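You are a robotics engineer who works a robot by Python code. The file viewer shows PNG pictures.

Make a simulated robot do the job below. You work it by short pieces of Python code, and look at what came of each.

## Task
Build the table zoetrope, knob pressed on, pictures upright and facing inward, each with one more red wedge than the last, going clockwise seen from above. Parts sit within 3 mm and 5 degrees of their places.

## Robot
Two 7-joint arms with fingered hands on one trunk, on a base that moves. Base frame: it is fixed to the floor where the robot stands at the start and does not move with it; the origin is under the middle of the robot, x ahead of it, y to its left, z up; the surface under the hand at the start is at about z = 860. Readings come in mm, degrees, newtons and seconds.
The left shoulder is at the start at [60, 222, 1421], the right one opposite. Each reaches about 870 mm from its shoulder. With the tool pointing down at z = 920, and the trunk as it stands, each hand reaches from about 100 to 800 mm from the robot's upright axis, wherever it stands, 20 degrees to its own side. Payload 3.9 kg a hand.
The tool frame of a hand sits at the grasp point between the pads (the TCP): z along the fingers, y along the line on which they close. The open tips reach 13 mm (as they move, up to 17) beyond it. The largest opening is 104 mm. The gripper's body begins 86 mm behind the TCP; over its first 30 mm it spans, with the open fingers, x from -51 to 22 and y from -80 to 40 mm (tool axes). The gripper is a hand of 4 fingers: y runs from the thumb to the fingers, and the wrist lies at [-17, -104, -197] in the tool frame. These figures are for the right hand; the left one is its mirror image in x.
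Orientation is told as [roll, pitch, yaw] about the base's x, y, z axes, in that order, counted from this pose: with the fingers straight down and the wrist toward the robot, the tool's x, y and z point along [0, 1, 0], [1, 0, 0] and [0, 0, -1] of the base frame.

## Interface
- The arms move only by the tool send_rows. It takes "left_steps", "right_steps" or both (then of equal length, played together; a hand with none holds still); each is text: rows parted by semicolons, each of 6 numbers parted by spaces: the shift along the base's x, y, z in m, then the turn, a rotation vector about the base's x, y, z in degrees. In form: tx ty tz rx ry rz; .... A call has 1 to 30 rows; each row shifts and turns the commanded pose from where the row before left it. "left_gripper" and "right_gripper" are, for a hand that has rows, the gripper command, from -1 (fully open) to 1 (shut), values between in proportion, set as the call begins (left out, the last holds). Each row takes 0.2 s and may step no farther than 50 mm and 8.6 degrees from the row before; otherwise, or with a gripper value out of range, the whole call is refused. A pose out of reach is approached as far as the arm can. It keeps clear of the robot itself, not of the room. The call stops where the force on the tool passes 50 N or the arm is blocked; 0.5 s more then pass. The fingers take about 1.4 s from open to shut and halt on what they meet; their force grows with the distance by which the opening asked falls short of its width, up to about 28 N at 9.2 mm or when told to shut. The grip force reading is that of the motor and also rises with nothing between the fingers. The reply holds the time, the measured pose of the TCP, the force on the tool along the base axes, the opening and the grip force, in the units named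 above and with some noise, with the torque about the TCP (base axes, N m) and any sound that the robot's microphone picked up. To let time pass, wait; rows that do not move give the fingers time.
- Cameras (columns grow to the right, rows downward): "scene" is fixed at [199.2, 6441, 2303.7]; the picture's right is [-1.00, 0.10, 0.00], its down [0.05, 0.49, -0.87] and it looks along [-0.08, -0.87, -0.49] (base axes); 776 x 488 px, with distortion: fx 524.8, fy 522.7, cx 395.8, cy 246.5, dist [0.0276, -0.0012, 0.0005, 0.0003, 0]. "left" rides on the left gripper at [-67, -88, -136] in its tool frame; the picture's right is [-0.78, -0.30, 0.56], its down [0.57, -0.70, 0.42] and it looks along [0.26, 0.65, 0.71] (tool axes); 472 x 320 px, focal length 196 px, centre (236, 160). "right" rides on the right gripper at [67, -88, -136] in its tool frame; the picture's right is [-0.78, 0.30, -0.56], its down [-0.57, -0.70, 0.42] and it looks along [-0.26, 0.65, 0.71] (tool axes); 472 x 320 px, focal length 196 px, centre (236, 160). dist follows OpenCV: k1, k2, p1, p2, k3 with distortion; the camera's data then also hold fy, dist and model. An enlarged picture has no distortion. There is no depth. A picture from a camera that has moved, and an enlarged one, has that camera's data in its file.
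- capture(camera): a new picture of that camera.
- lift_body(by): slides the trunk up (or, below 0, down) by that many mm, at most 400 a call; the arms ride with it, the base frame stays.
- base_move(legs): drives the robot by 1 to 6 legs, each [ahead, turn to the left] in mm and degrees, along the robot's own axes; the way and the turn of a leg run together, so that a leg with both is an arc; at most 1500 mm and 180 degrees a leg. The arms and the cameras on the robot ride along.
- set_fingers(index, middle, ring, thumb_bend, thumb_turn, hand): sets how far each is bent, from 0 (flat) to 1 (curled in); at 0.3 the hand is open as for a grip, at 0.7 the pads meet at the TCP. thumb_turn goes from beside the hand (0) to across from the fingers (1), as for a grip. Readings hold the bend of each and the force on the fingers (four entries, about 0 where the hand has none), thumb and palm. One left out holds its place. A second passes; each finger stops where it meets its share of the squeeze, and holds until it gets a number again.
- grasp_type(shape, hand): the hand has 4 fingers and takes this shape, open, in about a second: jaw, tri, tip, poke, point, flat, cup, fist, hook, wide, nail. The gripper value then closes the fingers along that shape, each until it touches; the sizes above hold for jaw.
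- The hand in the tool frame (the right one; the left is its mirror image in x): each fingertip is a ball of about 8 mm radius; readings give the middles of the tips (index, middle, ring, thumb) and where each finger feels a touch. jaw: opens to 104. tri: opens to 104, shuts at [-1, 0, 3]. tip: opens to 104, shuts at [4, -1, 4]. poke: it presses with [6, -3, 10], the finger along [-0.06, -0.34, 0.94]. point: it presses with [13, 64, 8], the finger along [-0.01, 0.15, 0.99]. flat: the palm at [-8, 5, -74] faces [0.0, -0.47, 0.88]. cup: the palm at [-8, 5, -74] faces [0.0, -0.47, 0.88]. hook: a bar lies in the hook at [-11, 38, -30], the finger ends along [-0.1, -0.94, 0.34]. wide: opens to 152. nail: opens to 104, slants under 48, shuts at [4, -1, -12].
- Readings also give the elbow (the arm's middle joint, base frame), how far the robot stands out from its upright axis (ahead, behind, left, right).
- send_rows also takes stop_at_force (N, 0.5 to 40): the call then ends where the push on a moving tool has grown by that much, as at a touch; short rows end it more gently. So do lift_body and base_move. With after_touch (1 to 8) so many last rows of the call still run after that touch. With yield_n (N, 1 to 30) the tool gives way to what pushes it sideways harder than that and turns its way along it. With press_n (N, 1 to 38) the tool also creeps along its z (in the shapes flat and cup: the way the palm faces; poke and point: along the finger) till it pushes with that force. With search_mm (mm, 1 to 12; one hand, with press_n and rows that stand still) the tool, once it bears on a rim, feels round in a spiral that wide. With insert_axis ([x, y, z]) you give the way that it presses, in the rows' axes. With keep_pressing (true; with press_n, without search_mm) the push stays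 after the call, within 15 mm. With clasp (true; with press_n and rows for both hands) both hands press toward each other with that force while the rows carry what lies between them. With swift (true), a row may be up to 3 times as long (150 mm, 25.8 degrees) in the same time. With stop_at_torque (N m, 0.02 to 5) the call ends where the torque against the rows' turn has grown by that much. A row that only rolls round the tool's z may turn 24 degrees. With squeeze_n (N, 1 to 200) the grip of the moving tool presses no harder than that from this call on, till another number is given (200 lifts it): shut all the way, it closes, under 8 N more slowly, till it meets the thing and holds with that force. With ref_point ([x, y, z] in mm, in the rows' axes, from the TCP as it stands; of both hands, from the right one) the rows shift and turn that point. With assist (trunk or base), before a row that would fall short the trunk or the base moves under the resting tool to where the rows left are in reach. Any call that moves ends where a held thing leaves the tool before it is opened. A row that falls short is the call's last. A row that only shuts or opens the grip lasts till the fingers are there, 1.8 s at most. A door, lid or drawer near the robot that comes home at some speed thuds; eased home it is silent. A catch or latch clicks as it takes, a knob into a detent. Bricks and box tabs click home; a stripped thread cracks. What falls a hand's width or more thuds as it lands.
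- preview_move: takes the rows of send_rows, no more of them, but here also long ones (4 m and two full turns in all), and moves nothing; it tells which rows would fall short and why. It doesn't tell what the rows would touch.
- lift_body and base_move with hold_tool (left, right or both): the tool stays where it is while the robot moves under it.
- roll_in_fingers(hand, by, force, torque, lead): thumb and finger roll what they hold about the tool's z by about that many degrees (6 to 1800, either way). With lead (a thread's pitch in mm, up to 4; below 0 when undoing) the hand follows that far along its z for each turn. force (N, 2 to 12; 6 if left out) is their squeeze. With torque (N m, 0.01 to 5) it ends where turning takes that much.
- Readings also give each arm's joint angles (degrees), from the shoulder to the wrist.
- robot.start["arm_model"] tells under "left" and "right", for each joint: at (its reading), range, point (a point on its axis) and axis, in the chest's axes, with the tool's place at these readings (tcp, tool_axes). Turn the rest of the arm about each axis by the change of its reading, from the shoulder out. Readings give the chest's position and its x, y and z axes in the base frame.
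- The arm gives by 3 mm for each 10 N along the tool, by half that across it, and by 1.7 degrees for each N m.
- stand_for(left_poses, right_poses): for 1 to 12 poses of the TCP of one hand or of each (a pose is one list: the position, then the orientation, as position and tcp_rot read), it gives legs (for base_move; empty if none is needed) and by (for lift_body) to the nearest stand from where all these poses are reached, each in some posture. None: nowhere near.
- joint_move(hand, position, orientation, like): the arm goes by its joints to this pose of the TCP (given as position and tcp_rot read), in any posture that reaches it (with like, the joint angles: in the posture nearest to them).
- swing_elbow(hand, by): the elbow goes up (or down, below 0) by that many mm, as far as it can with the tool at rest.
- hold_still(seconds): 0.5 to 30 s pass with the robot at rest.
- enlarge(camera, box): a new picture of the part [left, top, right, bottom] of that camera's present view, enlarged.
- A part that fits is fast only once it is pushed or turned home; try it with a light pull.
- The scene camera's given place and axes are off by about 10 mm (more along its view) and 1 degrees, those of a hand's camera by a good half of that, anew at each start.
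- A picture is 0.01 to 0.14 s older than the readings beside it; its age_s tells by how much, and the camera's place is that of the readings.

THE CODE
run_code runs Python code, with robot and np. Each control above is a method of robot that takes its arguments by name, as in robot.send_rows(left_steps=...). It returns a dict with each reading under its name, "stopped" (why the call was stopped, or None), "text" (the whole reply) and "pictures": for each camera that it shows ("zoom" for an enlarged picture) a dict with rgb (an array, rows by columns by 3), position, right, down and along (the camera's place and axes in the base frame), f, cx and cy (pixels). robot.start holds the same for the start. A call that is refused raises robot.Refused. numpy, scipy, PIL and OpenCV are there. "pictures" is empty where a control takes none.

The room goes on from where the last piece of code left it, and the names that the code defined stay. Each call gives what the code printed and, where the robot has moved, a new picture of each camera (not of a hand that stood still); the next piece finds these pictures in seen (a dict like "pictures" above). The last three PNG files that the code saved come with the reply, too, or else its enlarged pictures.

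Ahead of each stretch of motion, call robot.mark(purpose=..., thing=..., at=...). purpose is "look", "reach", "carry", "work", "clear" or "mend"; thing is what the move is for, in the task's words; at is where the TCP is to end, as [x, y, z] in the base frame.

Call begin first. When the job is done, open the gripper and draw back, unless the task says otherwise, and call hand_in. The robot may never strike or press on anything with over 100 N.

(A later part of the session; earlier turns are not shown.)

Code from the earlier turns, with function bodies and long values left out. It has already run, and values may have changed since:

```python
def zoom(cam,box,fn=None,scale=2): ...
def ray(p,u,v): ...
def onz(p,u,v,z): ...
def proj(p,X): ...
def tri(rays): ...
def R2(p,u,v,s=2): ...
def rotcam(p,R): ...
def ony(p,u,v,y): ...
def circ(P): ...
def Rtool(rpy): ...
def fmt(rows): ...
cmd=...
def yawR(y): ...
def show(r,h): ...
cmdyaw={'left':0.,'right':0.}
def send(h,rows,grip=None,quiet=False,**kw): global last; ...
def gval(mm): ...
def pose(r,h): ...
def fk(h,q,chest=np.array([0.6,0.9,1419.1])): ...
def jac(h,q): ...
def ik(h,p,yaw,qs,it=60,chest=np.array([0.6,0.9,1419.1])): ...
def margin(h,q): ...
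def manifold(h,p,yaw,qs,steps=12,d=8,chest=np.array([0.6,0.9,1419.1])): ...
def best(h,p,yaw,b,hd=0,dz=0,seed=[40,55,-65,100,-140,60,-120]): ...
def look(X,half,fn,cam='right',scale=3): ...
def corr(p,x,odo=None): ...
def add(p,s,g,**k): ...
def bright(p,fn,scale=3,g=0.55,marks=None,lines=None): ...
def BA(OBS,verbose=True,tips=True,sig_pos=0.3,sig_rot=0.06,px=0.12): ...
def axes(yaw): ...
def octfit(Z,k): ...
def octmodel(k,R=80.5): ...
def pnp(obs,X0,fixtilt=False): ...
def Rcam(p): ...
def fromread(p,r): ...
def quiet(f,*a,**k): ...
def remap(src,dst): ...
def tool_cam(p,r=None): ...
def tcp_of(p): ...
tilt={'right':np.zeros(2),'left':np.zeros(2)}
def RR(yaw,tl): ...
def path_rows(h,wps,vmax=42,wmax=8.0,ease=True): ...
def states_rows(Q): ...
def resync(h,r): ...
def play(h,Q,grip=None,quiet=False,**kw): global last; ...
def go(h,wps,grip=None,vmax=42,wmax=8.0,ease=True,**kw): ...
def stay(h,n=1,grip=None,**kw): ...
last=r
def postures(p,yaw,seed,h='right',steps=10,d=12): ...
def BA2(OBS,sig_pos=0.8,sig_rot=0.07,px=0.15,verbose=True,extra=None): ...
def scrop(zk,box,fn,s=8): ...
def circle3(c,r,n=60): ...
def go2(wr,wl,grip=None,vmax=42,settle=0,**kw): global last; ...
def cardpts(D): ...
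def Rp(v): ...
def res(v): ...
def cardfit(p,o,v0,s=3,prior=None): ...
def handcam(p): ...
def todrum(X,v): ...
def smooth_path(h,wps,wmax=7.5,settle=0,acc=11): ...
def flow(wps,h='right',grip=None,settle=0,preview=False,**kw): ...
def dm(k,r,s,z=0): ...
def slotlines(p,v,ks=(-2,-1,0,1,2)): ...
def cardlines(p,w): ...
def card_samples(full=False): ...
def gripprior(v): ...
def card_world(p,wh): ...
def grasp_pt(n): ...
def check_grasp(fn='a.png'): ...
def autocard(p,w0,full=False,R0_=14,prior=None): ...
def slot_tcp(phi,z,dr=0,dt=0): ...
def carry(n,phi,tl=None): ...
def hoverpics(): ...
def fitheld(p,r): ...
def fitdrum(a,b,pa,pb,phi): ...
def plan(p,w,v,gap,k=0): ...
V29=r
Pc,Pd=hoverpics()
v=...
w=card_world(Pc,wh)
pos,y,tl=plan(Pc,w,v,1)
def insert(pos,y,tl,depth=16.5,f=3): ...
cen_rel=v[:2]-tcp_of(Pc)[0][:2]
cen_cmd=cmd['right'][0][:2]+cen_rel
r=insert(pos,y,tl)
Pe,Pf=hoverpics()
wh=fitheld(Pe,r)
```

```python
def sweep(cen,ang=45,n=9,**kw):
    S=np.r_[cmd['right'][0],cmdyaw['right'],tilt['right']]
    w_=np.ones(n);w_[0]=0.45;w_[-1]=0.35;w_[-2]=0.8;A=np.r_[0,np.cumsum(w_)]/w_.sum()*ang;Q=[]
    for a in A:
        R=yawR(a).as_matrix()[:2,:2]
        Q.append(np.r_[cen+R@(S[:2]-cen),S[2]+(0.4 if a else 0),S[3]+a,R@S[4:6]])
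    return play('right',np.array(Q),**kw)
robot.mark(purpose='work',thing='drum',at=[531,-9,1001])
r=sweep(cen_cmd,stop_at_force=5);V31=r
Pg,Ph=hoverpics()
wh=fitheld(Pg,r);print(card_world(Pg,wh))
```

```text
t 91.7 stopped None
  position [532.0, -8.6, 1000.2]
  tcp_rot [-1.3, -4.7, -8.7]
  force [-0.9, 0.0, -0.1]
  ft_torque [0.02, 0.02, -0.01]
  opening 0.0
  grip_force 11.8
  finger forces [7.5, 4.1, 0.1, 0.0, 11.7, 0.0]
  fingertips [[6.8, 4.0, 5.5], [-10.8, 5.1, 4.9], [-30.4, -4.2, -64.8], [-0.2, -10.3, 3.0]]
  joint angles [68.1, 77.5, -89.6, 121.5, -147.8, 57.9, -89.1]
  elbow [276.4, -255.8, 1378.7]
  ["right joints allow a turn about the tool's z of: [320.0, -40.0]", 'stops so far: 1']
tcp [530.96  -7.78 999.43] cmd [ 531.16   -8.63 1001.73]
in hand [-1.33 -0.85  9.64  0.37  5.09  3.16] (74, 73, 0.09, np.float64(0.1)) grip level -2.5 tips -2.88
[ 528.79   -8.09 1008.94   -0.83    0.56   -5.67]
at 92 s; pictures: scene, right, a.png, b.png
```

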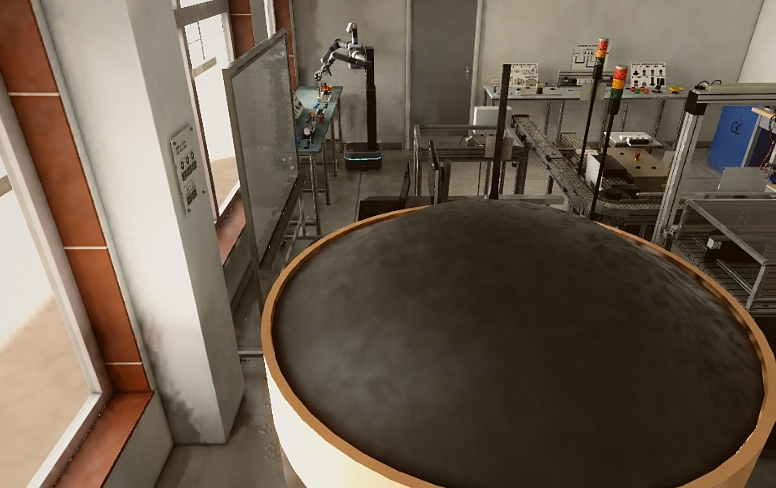

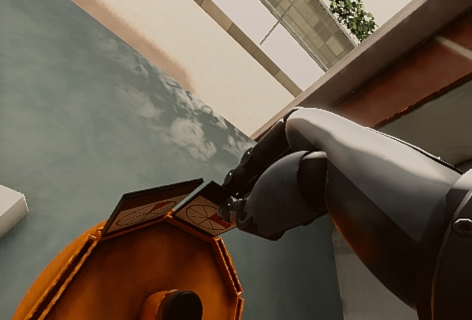

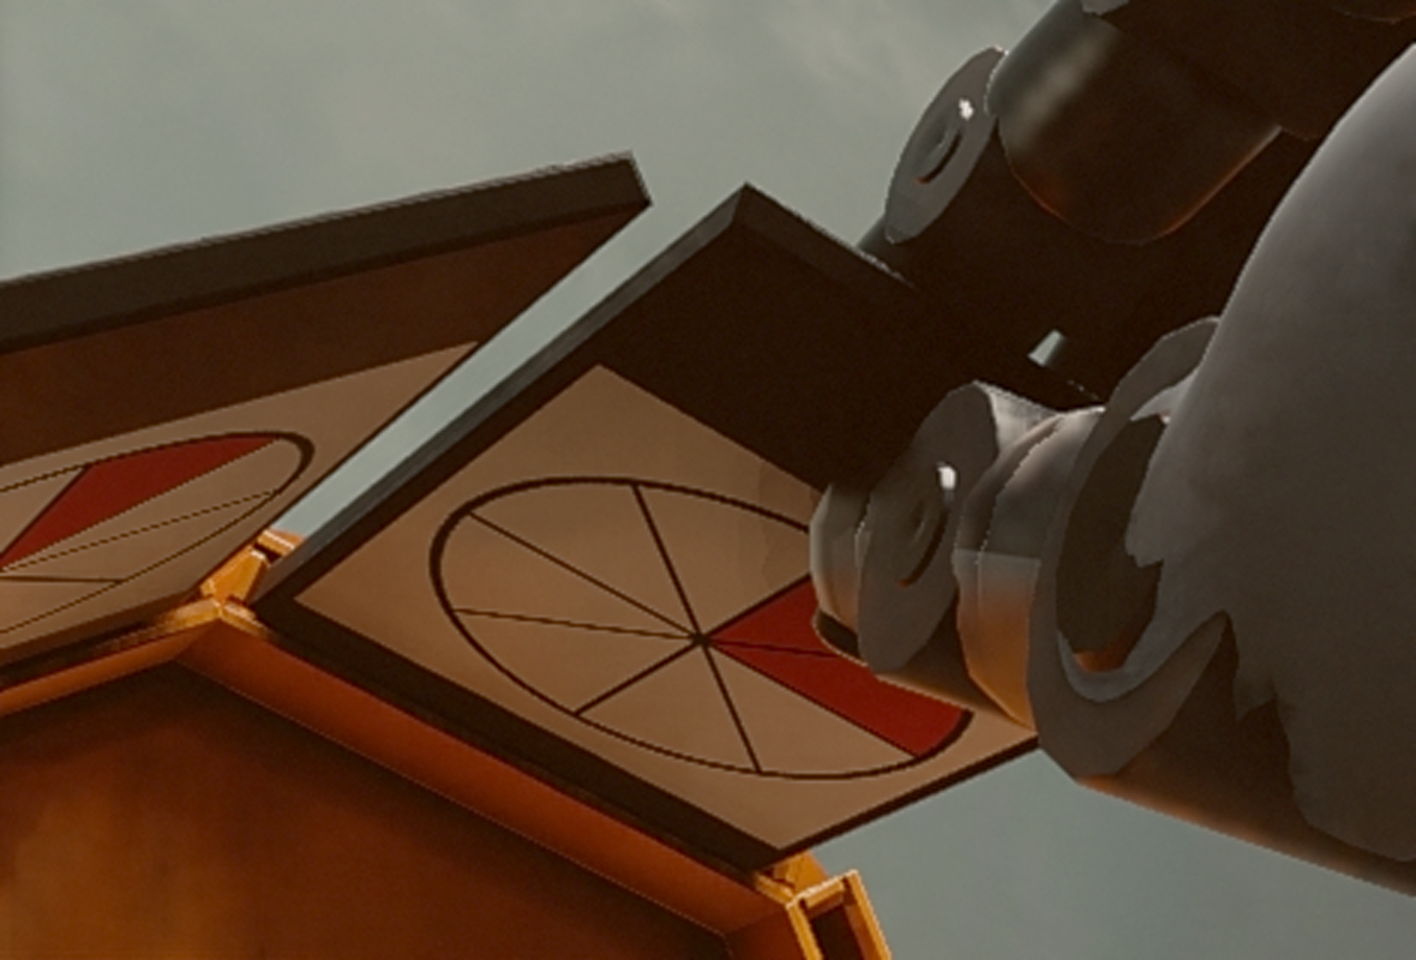

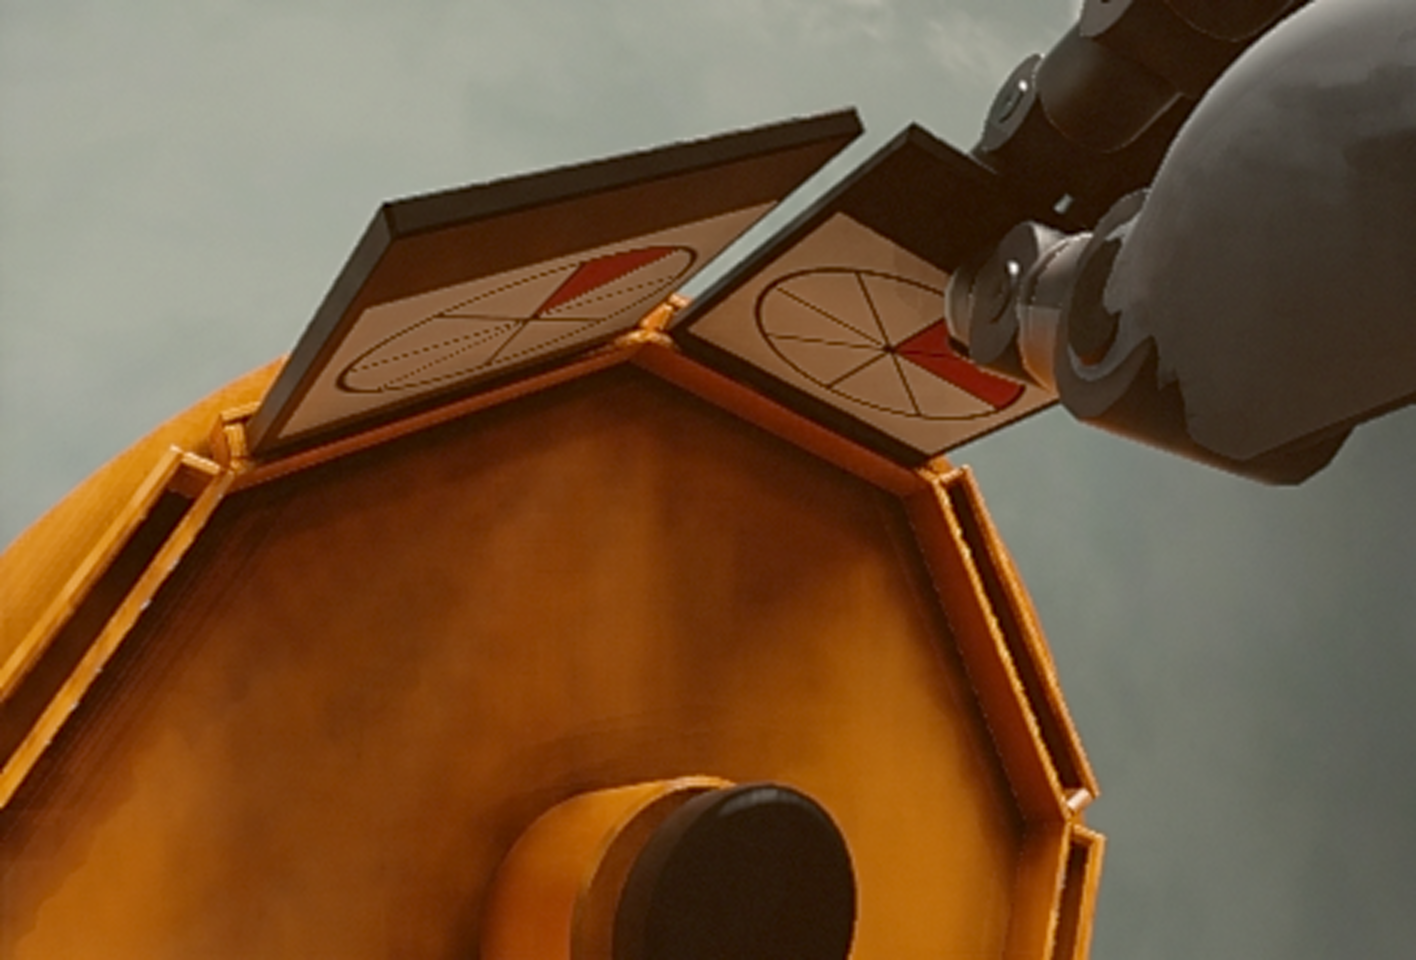

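```python
def release(n):
    robot.mark(purpose='clear',thing=f'card with {n} wedges',at=(cmd['right'][0]+[0,0,40]).round().tolist())
    r=stay('right',1,grip=gval(30),quiet=True);print('opened',r['right_opening'],r['right_force'],r['right_position'],cmd['right'][0])
    cmd['right'][0][2]=0.5*(r['right_position'][2]+tcp_of(robot.capture(camera='right')['pictures']['right'])[0][2])+0.3
def reach(n):
    g=grasp_pt(n);c=cmd['right'][0].copy();y=cmdyaw['right']
    robot.mark(purpose='reach',thing=f'card with {n} wedges',at=g.round().tolist())
    dv=np.r_[(g-c)[:2],0];dv/=np.linalg.norm(dv)
    wps=[(c+[0,0,28],y,None,14),(np.r_[c[:2],1046]+dv*22,y*0.8-0.94,tilt['right']*0.6,26),(np.r_[g[:2],1044]-dv*22,-4.7,(0,0),42),(np.r_[g[:2],min(1032,g[2]+50)],-4.7,None,22)]
    if g[2]+50<1032: wps.append((g+[0,0,28],-4.7,None,18))
    return wps+[(g,-4.7,None,10)]
release(2)
wps=reach(3);flow(wps,preview=True)
r=flow(wps);V32=r
wh=check_grasp()
```

```text
opened 29.9 [0.6, -0.1, 0.0] [531.9, -8.2, 1000.0] [ 531.16   -8.63 1001.73]
20 rows every row is in reach
t 97.6 stopped None
  position [511.2, 414.9, 992.4]
  tcp_rot [-0.2, 0.2, -4.7]
  force [-0.4, -0.2, -0.1]
  ft_torque [-0.01, 0.03, -0.01]
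  opening 30.2
  grip_force 0.1
  finger forces [0.1, 0.1, 0.0, 0.0, 0.1, 0.1]
  fingertips [[9.1, 23.9, 3.9], [-11.0, 22.6, 4.2], [-30.4, -7.6, -53.6], [-1.7, -23.5, 3.3]]
  joint angles [80.3, 0.8, -83.2, 69.9, -138.0, 80.2, -84.4]
  elbow [390.3, 82.1, 1300.0]
  ["right joints allow a turn about the tool's z of: [30.0, -70.0]", 'stops so far: 1']
card in hand [ 0.57 -1.14  8.04  0.43  0.01 -0.09] (64, 64, 0.06, np.float64(0.05))
at 98 s; pictures: scene, right, a.png
```

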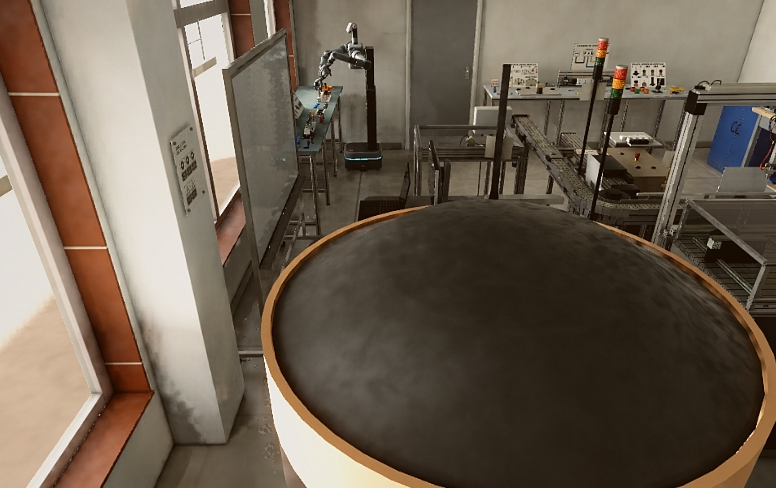

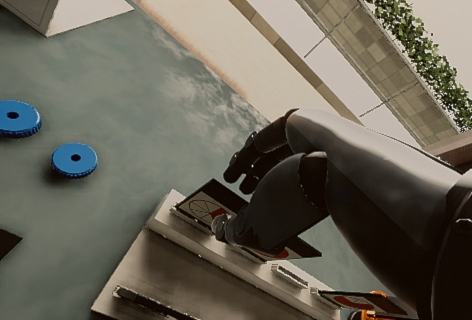

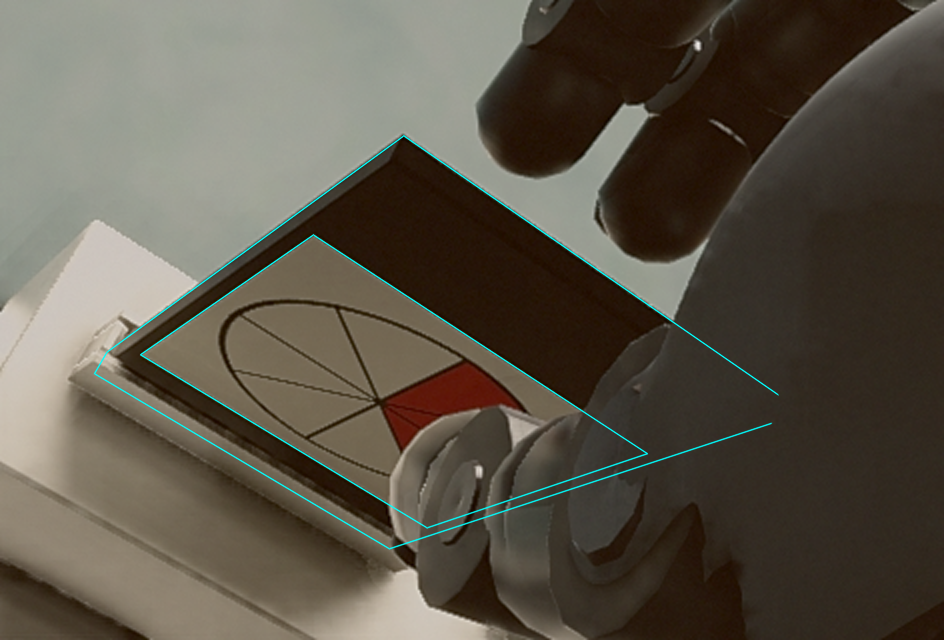

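```python
def carry(n,phi):
    ex,ey=axes(phi);tl=(-3.5*ex+0.0*ey)[:2];y=phi-2
    g=slot_tcp(phi,1028,dr=4,dt=-2);c=cmd['right'][0].copy()
    robot.mark(purpose='carry',thing=f'card with {n} wedges',at=slot_tcp(phi,1000).round().tolist())
    top=1114;a=np.r_[c[:2],0];b=np.r_[g[:2],0];dv=(b-a)/np.linalg.norm(b-a)
    return [(c+[0,0,20],-4.7,None,8),(a+[0,0,top-25],-4.7,None,30),(a+dv*40+[0,0,top],-4.7+(y+4.7)*0.1,None,34),(b-dv*22+[0,0,top],y+1,tl,42),(b+[0,0,top-18],y,tl,24),(g,y,tl,20)]
def pick_and_carry(n,phi):
    r=stay('right',1,grip=1,squeeze_n=12,quiet=True);print(r['right_finger forces'],r.get('right_touch'))
    assert r['right_finger forces'][4]>4
    wps=carry(n,phi);flow(wps,preview=True)
    return flow(wps,settle=1)
r=pick_and_carry(3,-50.5);V33=r
Pa,Pb=hoverpics();wh=fitheld(Pa,r)
```

```text
[5.4, 5.0, 0.0, 0.0, 10.2, 0.0] [[7.4, 1.1, 4.0], [-10.8, 0.4, 1.9], None, [-0.3, -3.6, 2.2]]
24 rows every row is in reach
t 104.8 stopped None
  position [504.5, -68.6, 1025.8]
  tcp_rot [-0.4, -3.1, -52.4]
  force [0.5, -0.5, -0.5]
  ft_torque [-0.03, 0.03, 0.02]
  opening 1.7
  grip_force 12.1
  finger forces [5.8, 4.6, 0.1, 0.1, 10.4, 0.1]
  fingertips [[6.6, 6.8, 4.2], [-11.5, 6.9, 3.5], [-29.9, -4.9, -64.5], [-0.4, -9.2, 2.2]]
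  joint angles [63.9, 77.2, -80.1, 121.0, -136.0, 87.6, -62.9]
  elbow [271.1, -258.0, 1369.2]
  ["right joints allow a turn about the tool's z of: [270.0, -70.0]", 'stops so far: 1']
tcp [ 502.75  -68.32 1026.09] cmd [ 503.02  -67.21 1028.  ]
in hand [-0.31 -0.5  10.41  0.27  2.9  -2.58] (74, 74, 0.08, np.float64(0.03)) grip level -1.01 tips -1.17
at 105 s; pictures: scene, right, a.png, b.png
```

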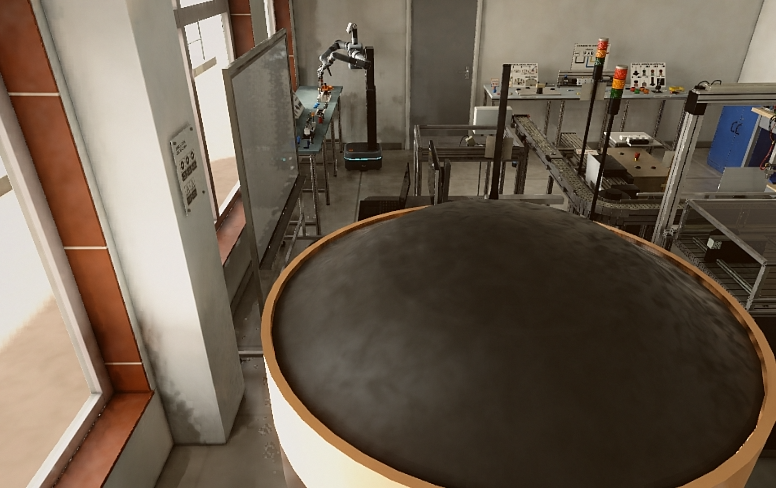

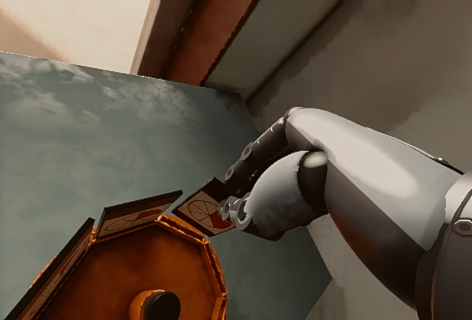

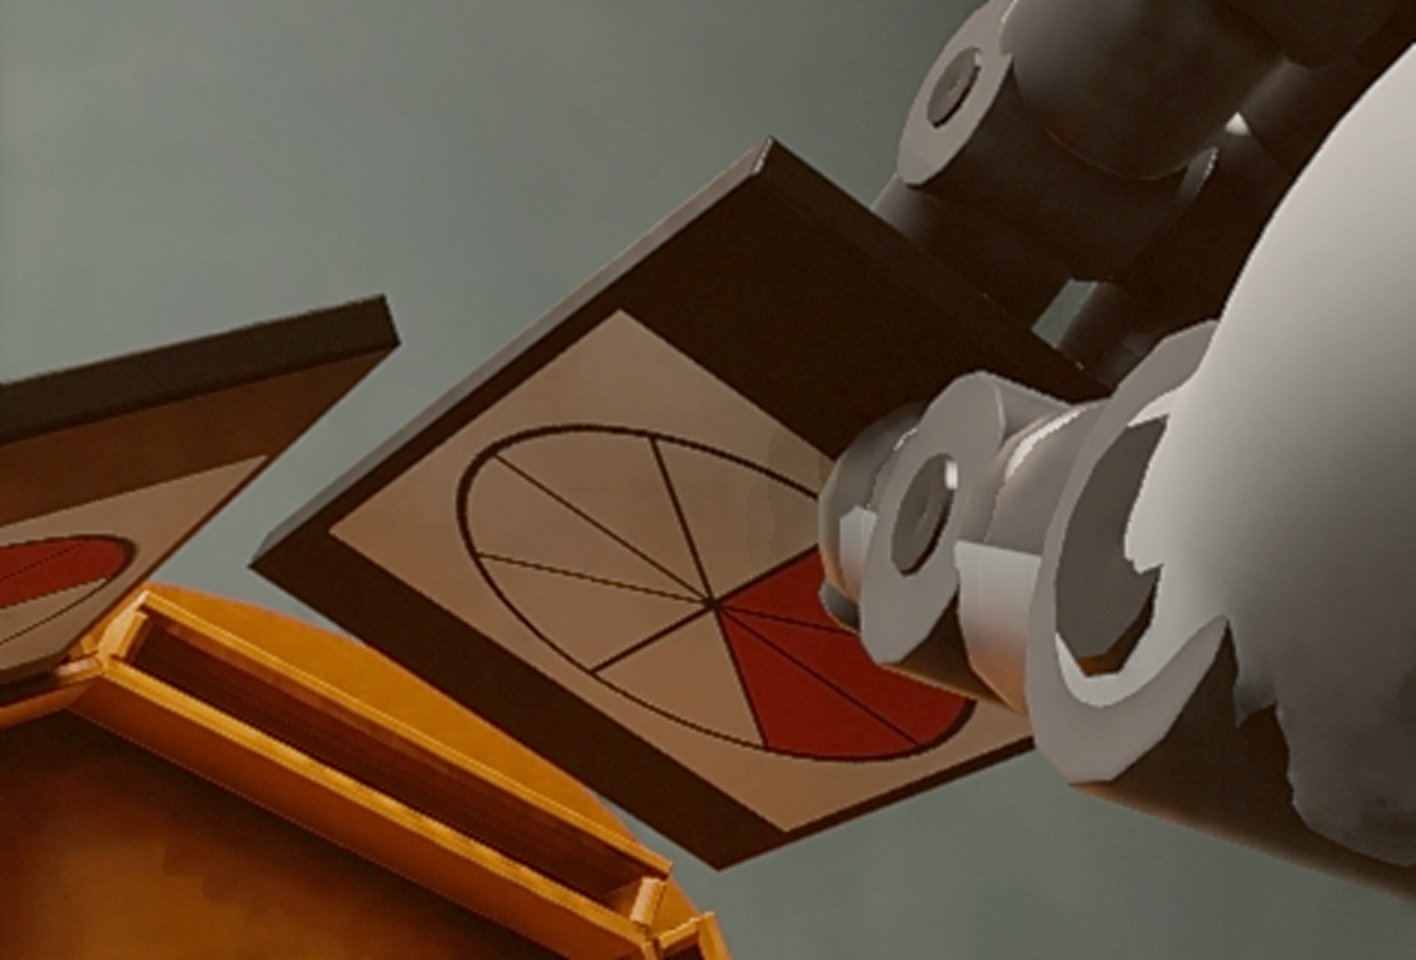

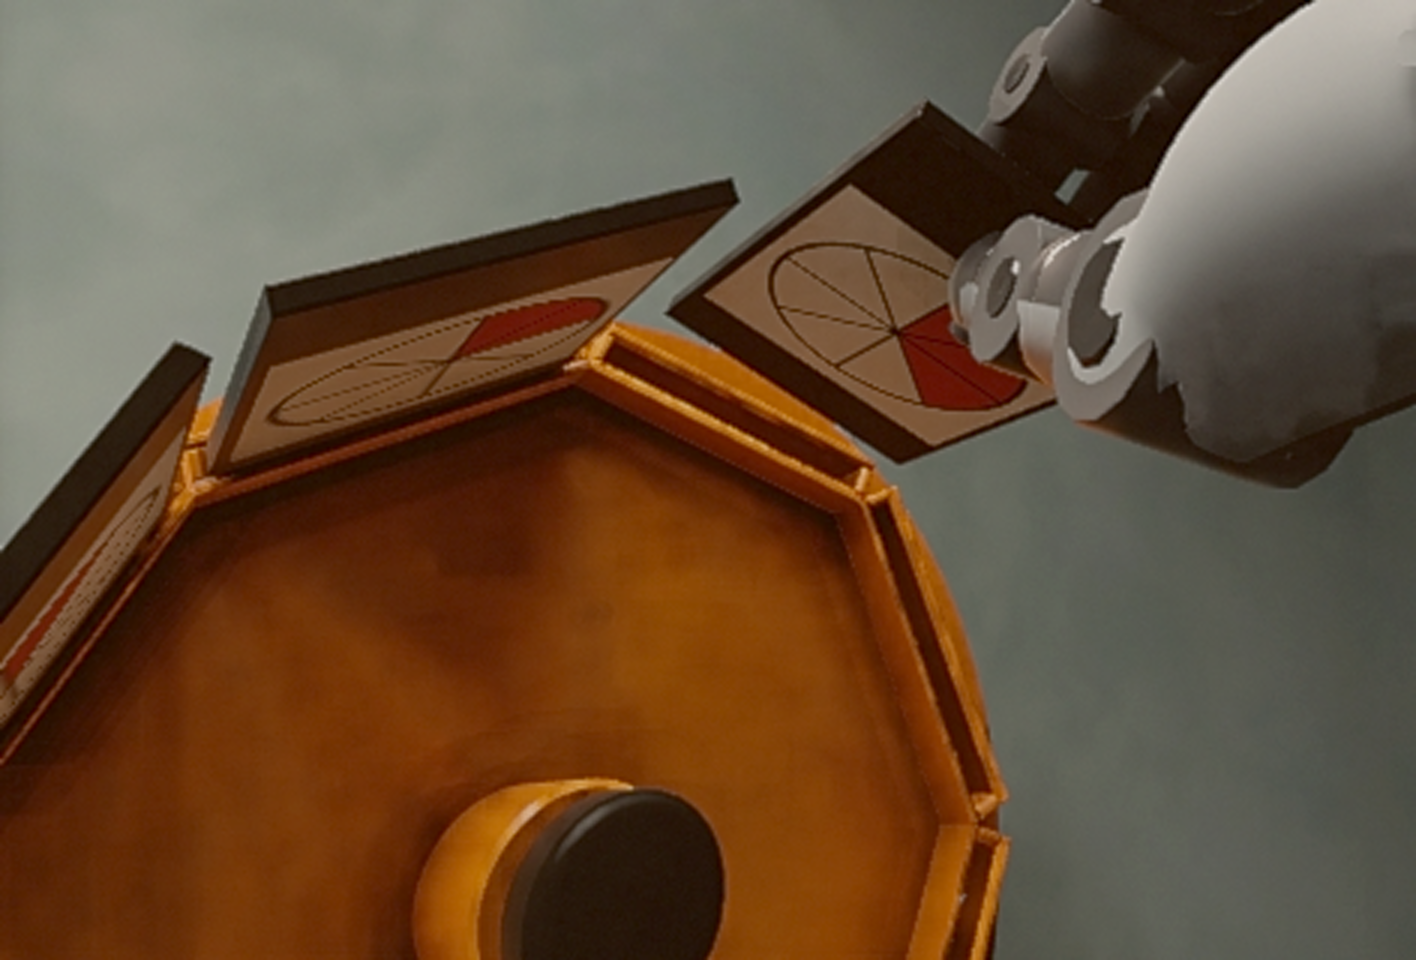

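```python
v=fitdrum(Pa,Pb,{(0,'oL'):(146,589),(0,'oR'):(672,864),(-1,'oL'):(711,912),(0,'iL'):(104,667),(0,'iR'):(650,943)},
 {(1,'iL'):(193,495),(-1,'oR'):(1008,797),(-2,'oL'):(1011,839),(-1,'iR'):(976,820)},-50.5)
w=card_world(Pa,wh);pos,y,tl=plan(Pa,w,v,4)
r=flow([(pos,y,tl,6)],settle=1,quiet=True);V34=r;print(r['right_force'],r['stopped'])
Pc,Pd=hoverpics();wh=fitheld(Pc,r)
```

```text
drum [451.01  -2.71 929.94  -0.1    0.06 -50.07] max res px 0.37
bottom-slot (radial,tang,z) [ 5.13 -2.8  12.78] lean [ 0.05 -0.24 -5.01] move [-0.85  5.57 -8.78]
[-0.1, -0.2, -0.7] None
tcp [ 502.6   -63.14 1018.84] cmd [ 502.17  -61.64 1019.22]
in hand [-0.28 -0.53 10.37  0.3   2.92 -2.57] (74, 74, 0.07, np.float64(-0.0)) grip level -0.99 tips -1.17
at 106 s; pictures: scene, right, a.png, b.png
```

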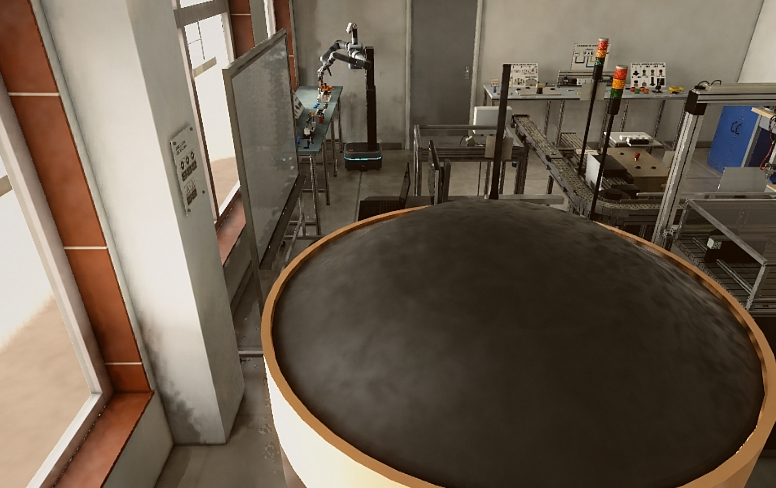

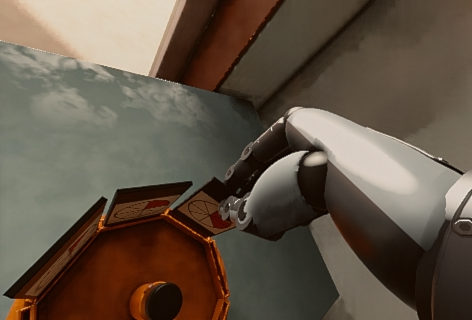

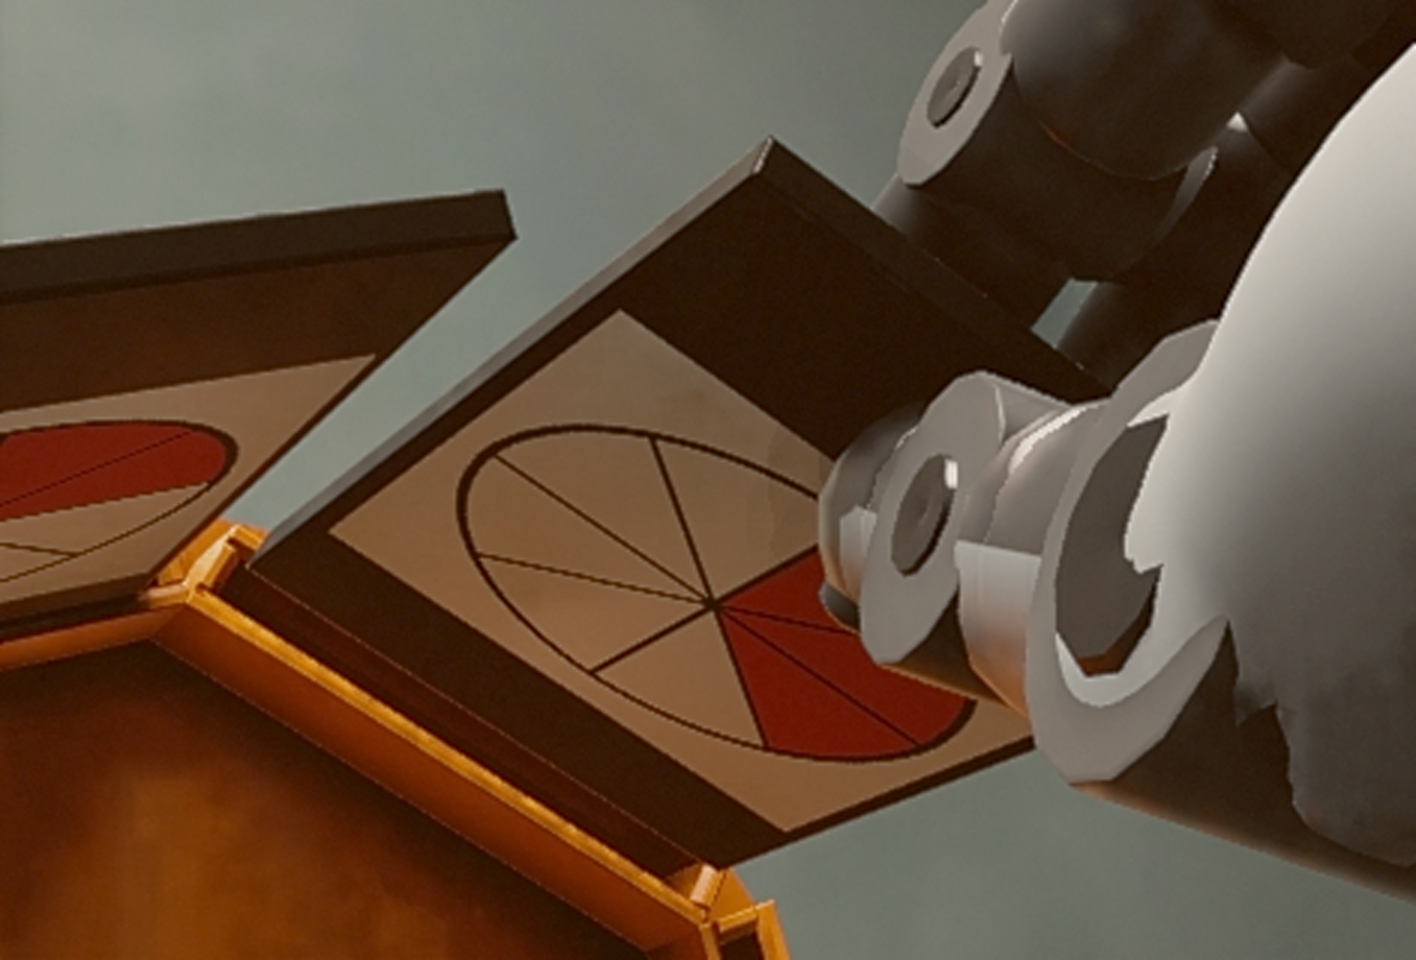

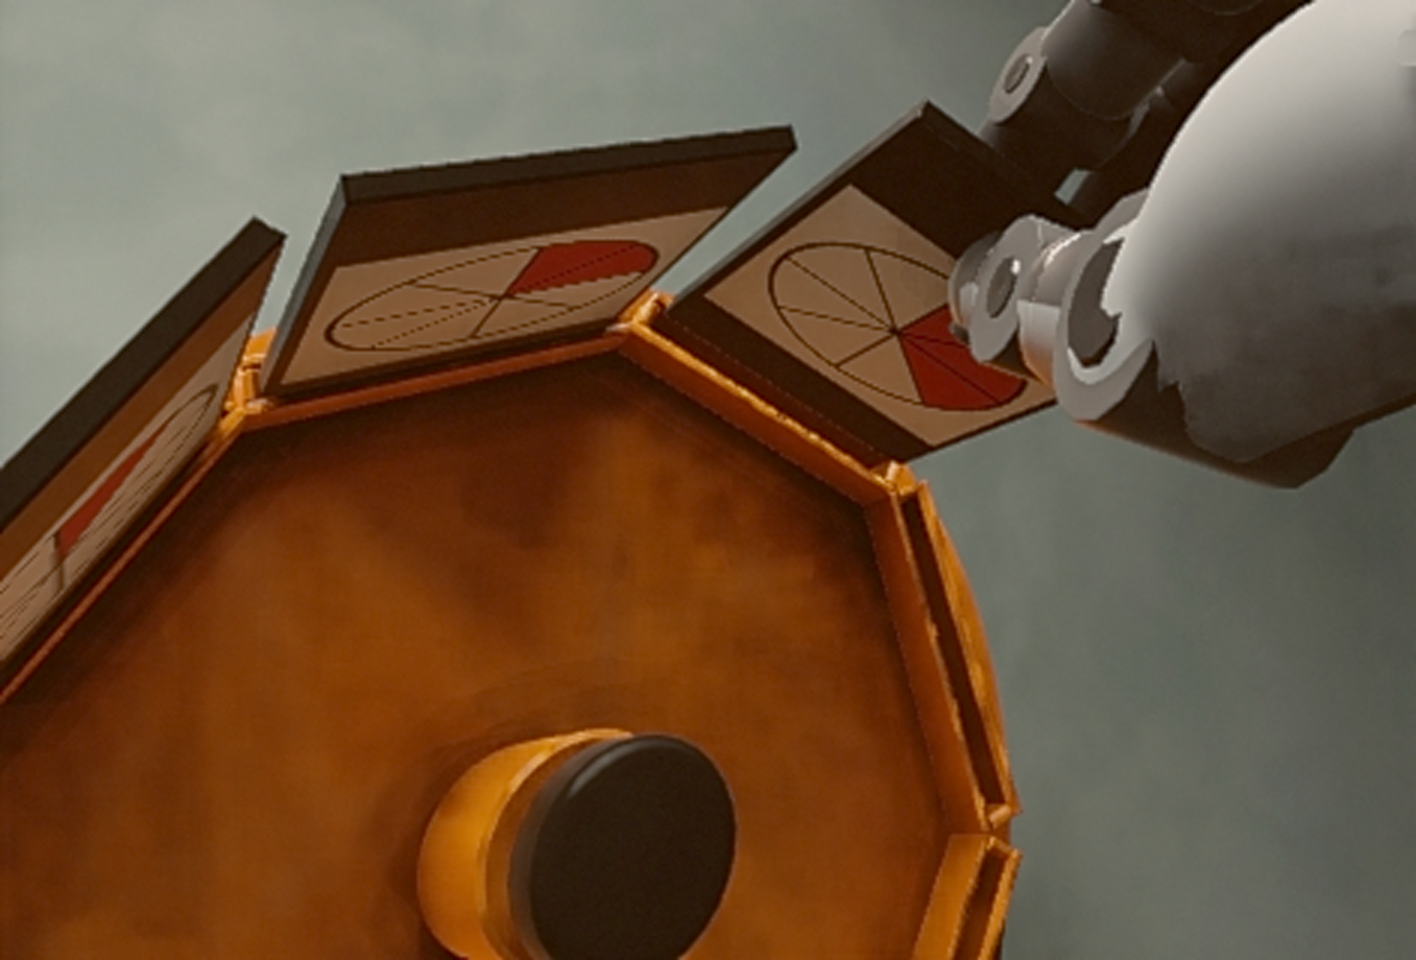

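```python
def seat_and_turn(n,pa,pb,phi,turn=True):
    global v,r
    v=fitdrum(Pc,Pd,pa,pb,phi);w=card_world(Pc,wh);pos,y,tl=plan(Pc,w,v,1)
    assert np.linalg.norm((pos-cmd['right'][0])[:2])<3
    cen=cmd['right'][0][:2]+v[:2]-tcp_of(Pc)[0][:2];print('centre (cmd)',cen)
    r=insert(pos,y,tl)
    d=pos[2]-1-cmd['right'][0][2]
    if not(r['stopped'] and d>10): print('NOT SEATED');return hoverpics()
    p=zoom('right',[150,165,268,245],None);print('seated',card_world(p,fitheld(p,r)))
    if turn:
        robot.mark(purpose='work',thing='drum',at=[531,-9,1001])
        r=sweep(cen,ang=-5-v[5],quiet=True);print(r['right_force'],r['stopped'],r['right_position'],cmd['right'][0])
    a=zoom('right',[150,165,268,245],None);b=zoom('right',[0,120,296,320],None);bright(b,'b.png',g=0.7,scale=2)
    print('now',card_world(a,fitheld(a,r)))
seat_and_turn(3,{(0,'oL'):(232,522),(-1,'oL'):(774,901),(0,'iL'):(189,594),(0,'iR'):(708,923)},
 {(1,'iL'):(243,415),(-1,'oR'):(1023,810),(-2,'oL'):(1021,853),(-1,'iR'):(989,833)},-50)
```

```text
drum [451.5   -2.83 929.76  -0.22   0.16 -50.07] max res px 0.41
bottom-slot (radial,tang,z) [0.84 0.13 5.63] lean [ 0.12 -0.33 -0.02] move [-0.2   0.3  -4.64]
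centre (cmd) [451.07  -1.33]
went below the lip by 15.5 force [0.0, -0.6, 1.0] | None
NOT SEATED
tcp [ 502.97  -61.47 1000.06] cmd [501.97 -61.34 998.08]
at 108 s; pictures: scene, right, a.png, b.png
```

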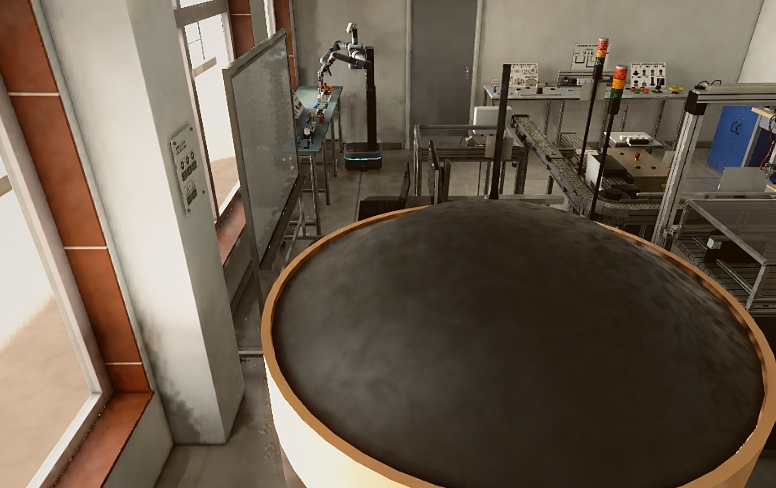

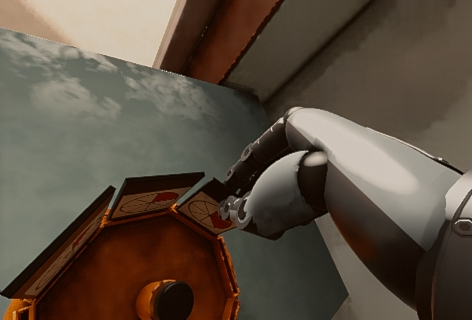

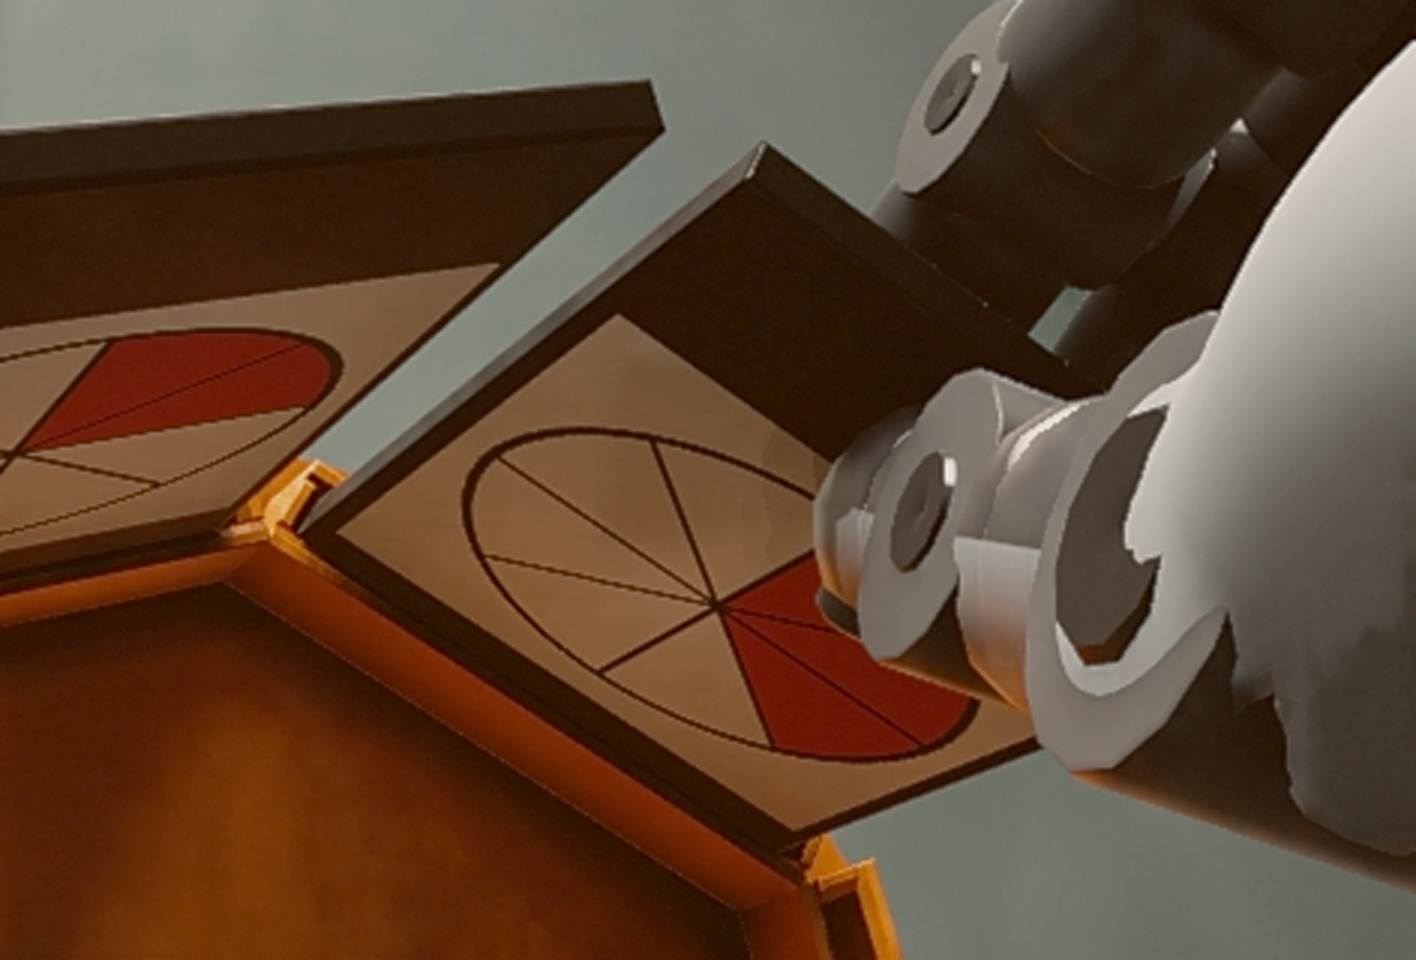

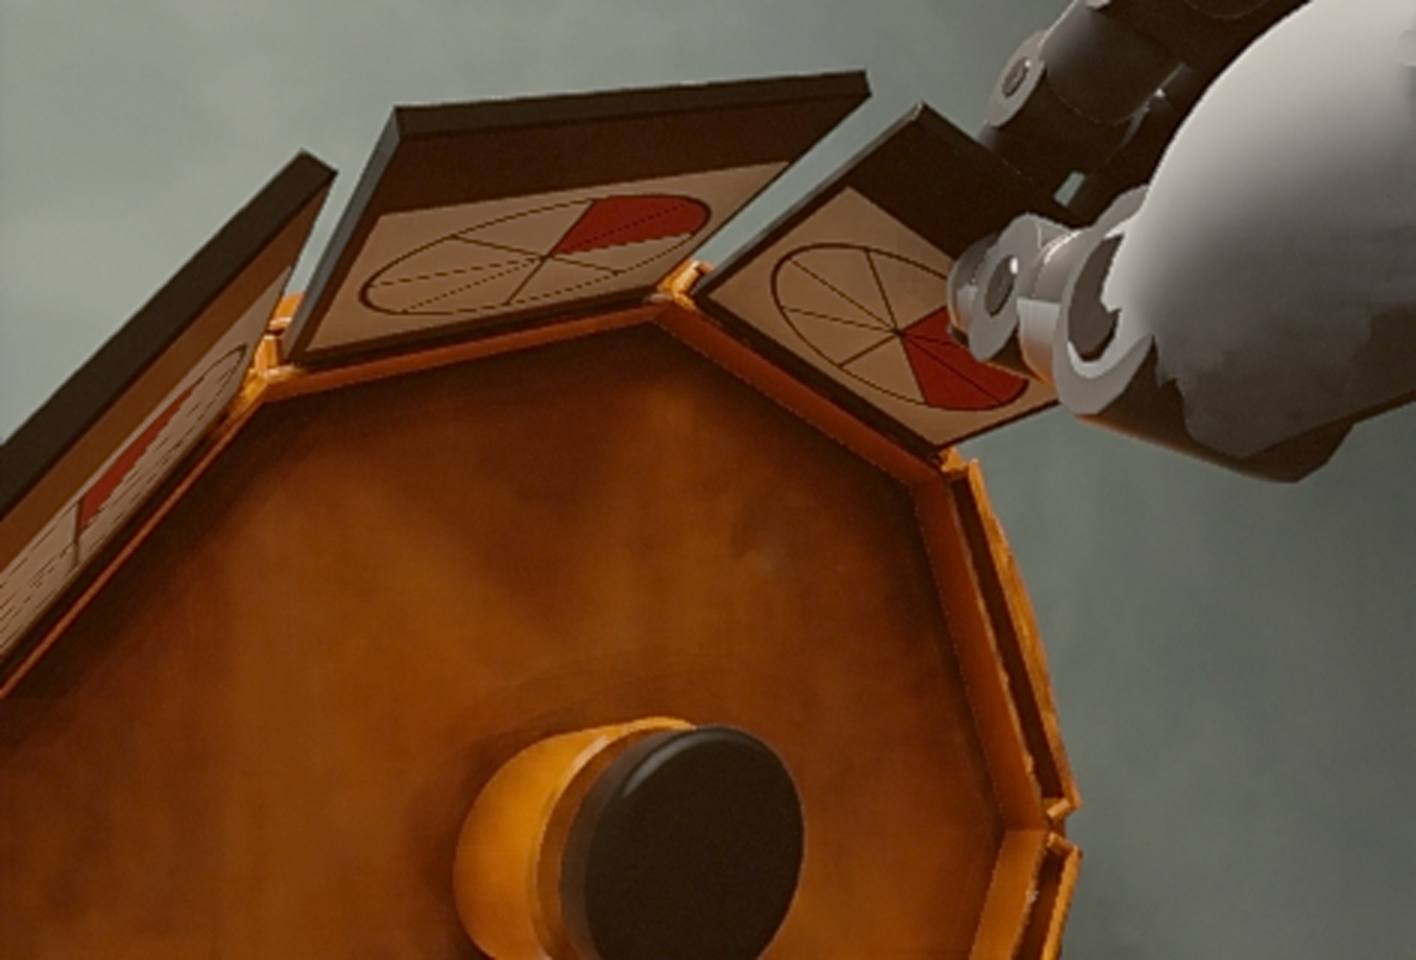

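```python
def sweep(cen,ang=45,n=9,dz=0.4,**kw):
    S=np.r_[cmd['right'][0],cmdyaw['right'],tilt['right']]
    w_=np.ones(n);w_[0]=0.45;w_[-1]=0.35;w_[-2]=0.8;A=np.r_[0,np.cumsum(w_)]/w_.sum()*ang;Q=[]
    for a in A:
        R=yawR(a).as_matrix()[:2,:2]
        Q.append(np.r_[cen+R@(S[:2]-cen),S[2]+(dz if a else 0),S[3]+a,R@S[4:6]])
    return play('right',np.array(Q),**kw)
def turn(cen,ang,dz):
    global r
    robot.mark(purpose='work',thing='drum',at=[531,-9,1001])
    r=sweep(cen,ang=ang,dz=dz,quiet=True);print('turned',r['right_force'],r['stopped'],r['right_position'],cmd['right'][0])
    a=zoom('right',[150,165,268,245],None);b=zoom('right',[0,120,296,320],None);bright(b,'b.png',g=0.7,scale=2)
    w=card_world(a,fitheld(a,r));print('now',w);return w
p=zoom('right',[150,165,268,245],None);print('seated',card_world(p,fitheld(p,r)))
w=turn(np.array([451.07,-1.33]),45,2.0)
assert abs(w[2]-1010)<3 and np.abs(w[3:5]).max()<2 and not r['stopped']
release(3)
wps=reach(4);flow(wps,preview=True)
r=flow(wps);V35=r
wh=check_grasp()
```

```text
in hand [-0.49 -0.42  9.96 -0.41  2.36 -2.72] (75, 74, 0.07, np.float64(-0.04)) grip level -1.05 tips -0.92
seated [ 502.02  -61.05 1009.98   -0.52    0.14  -50.22]
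turned [0.0, -0.7, 1.1] None [529.9, -6.9, 1000.8] [ 529.5    -7.77 1000.08]
in hand [-0.48 -0.45  9.62 -0.57  2.75 -2.29] (75, 74, 0.09, np.float64(0.11)) grip level -1.11 tips -0.92
now [ 528.37   -7.64 1010.13   -1.     -0.19   -4.91]
opened 27.7 [0.4, 1.1, 0.1] [530.0, -6.8, 1000.7] [ 529.5    -7.77 1000.08]
16 rows every row is in reach
t 115.0 stopped None
  position [409.2, 183.7, 953.2]
  tcp_rot [-0.3, 0.1, -4.7]
  force [0.2, -0.2, -0.4]
  ft_torque [0.0, 0.0, -0.02]
  opening 27.8
  grip_force 0.1
  finger forces [0.0, 0.0, 0.0, 0.1, 0.1, 0.0]
  fingertips [[9.4, 21.8, 3.9], [-11.1, 23.8, 4.6], [-29.5, -7.2, -54.2], [-0.4, -24.2, 2.2]]
  joint angles [64.2, 42.0, -90.3, 123.9, -154.2, 86.6, -72.8]
  elbow [366.2, -136.9, 1278.3]
  ["right joints allow a turn about the tool's z of: [320.0, -170.0]", 'stops so far: 1']
card in hand [ 0.38 -3.55  7.78  0.43  0.23 -0.11] (63, 63, 0.06, np.float64(0.0))
at 115 s; pictures: scene, right, b.png, a.png
```

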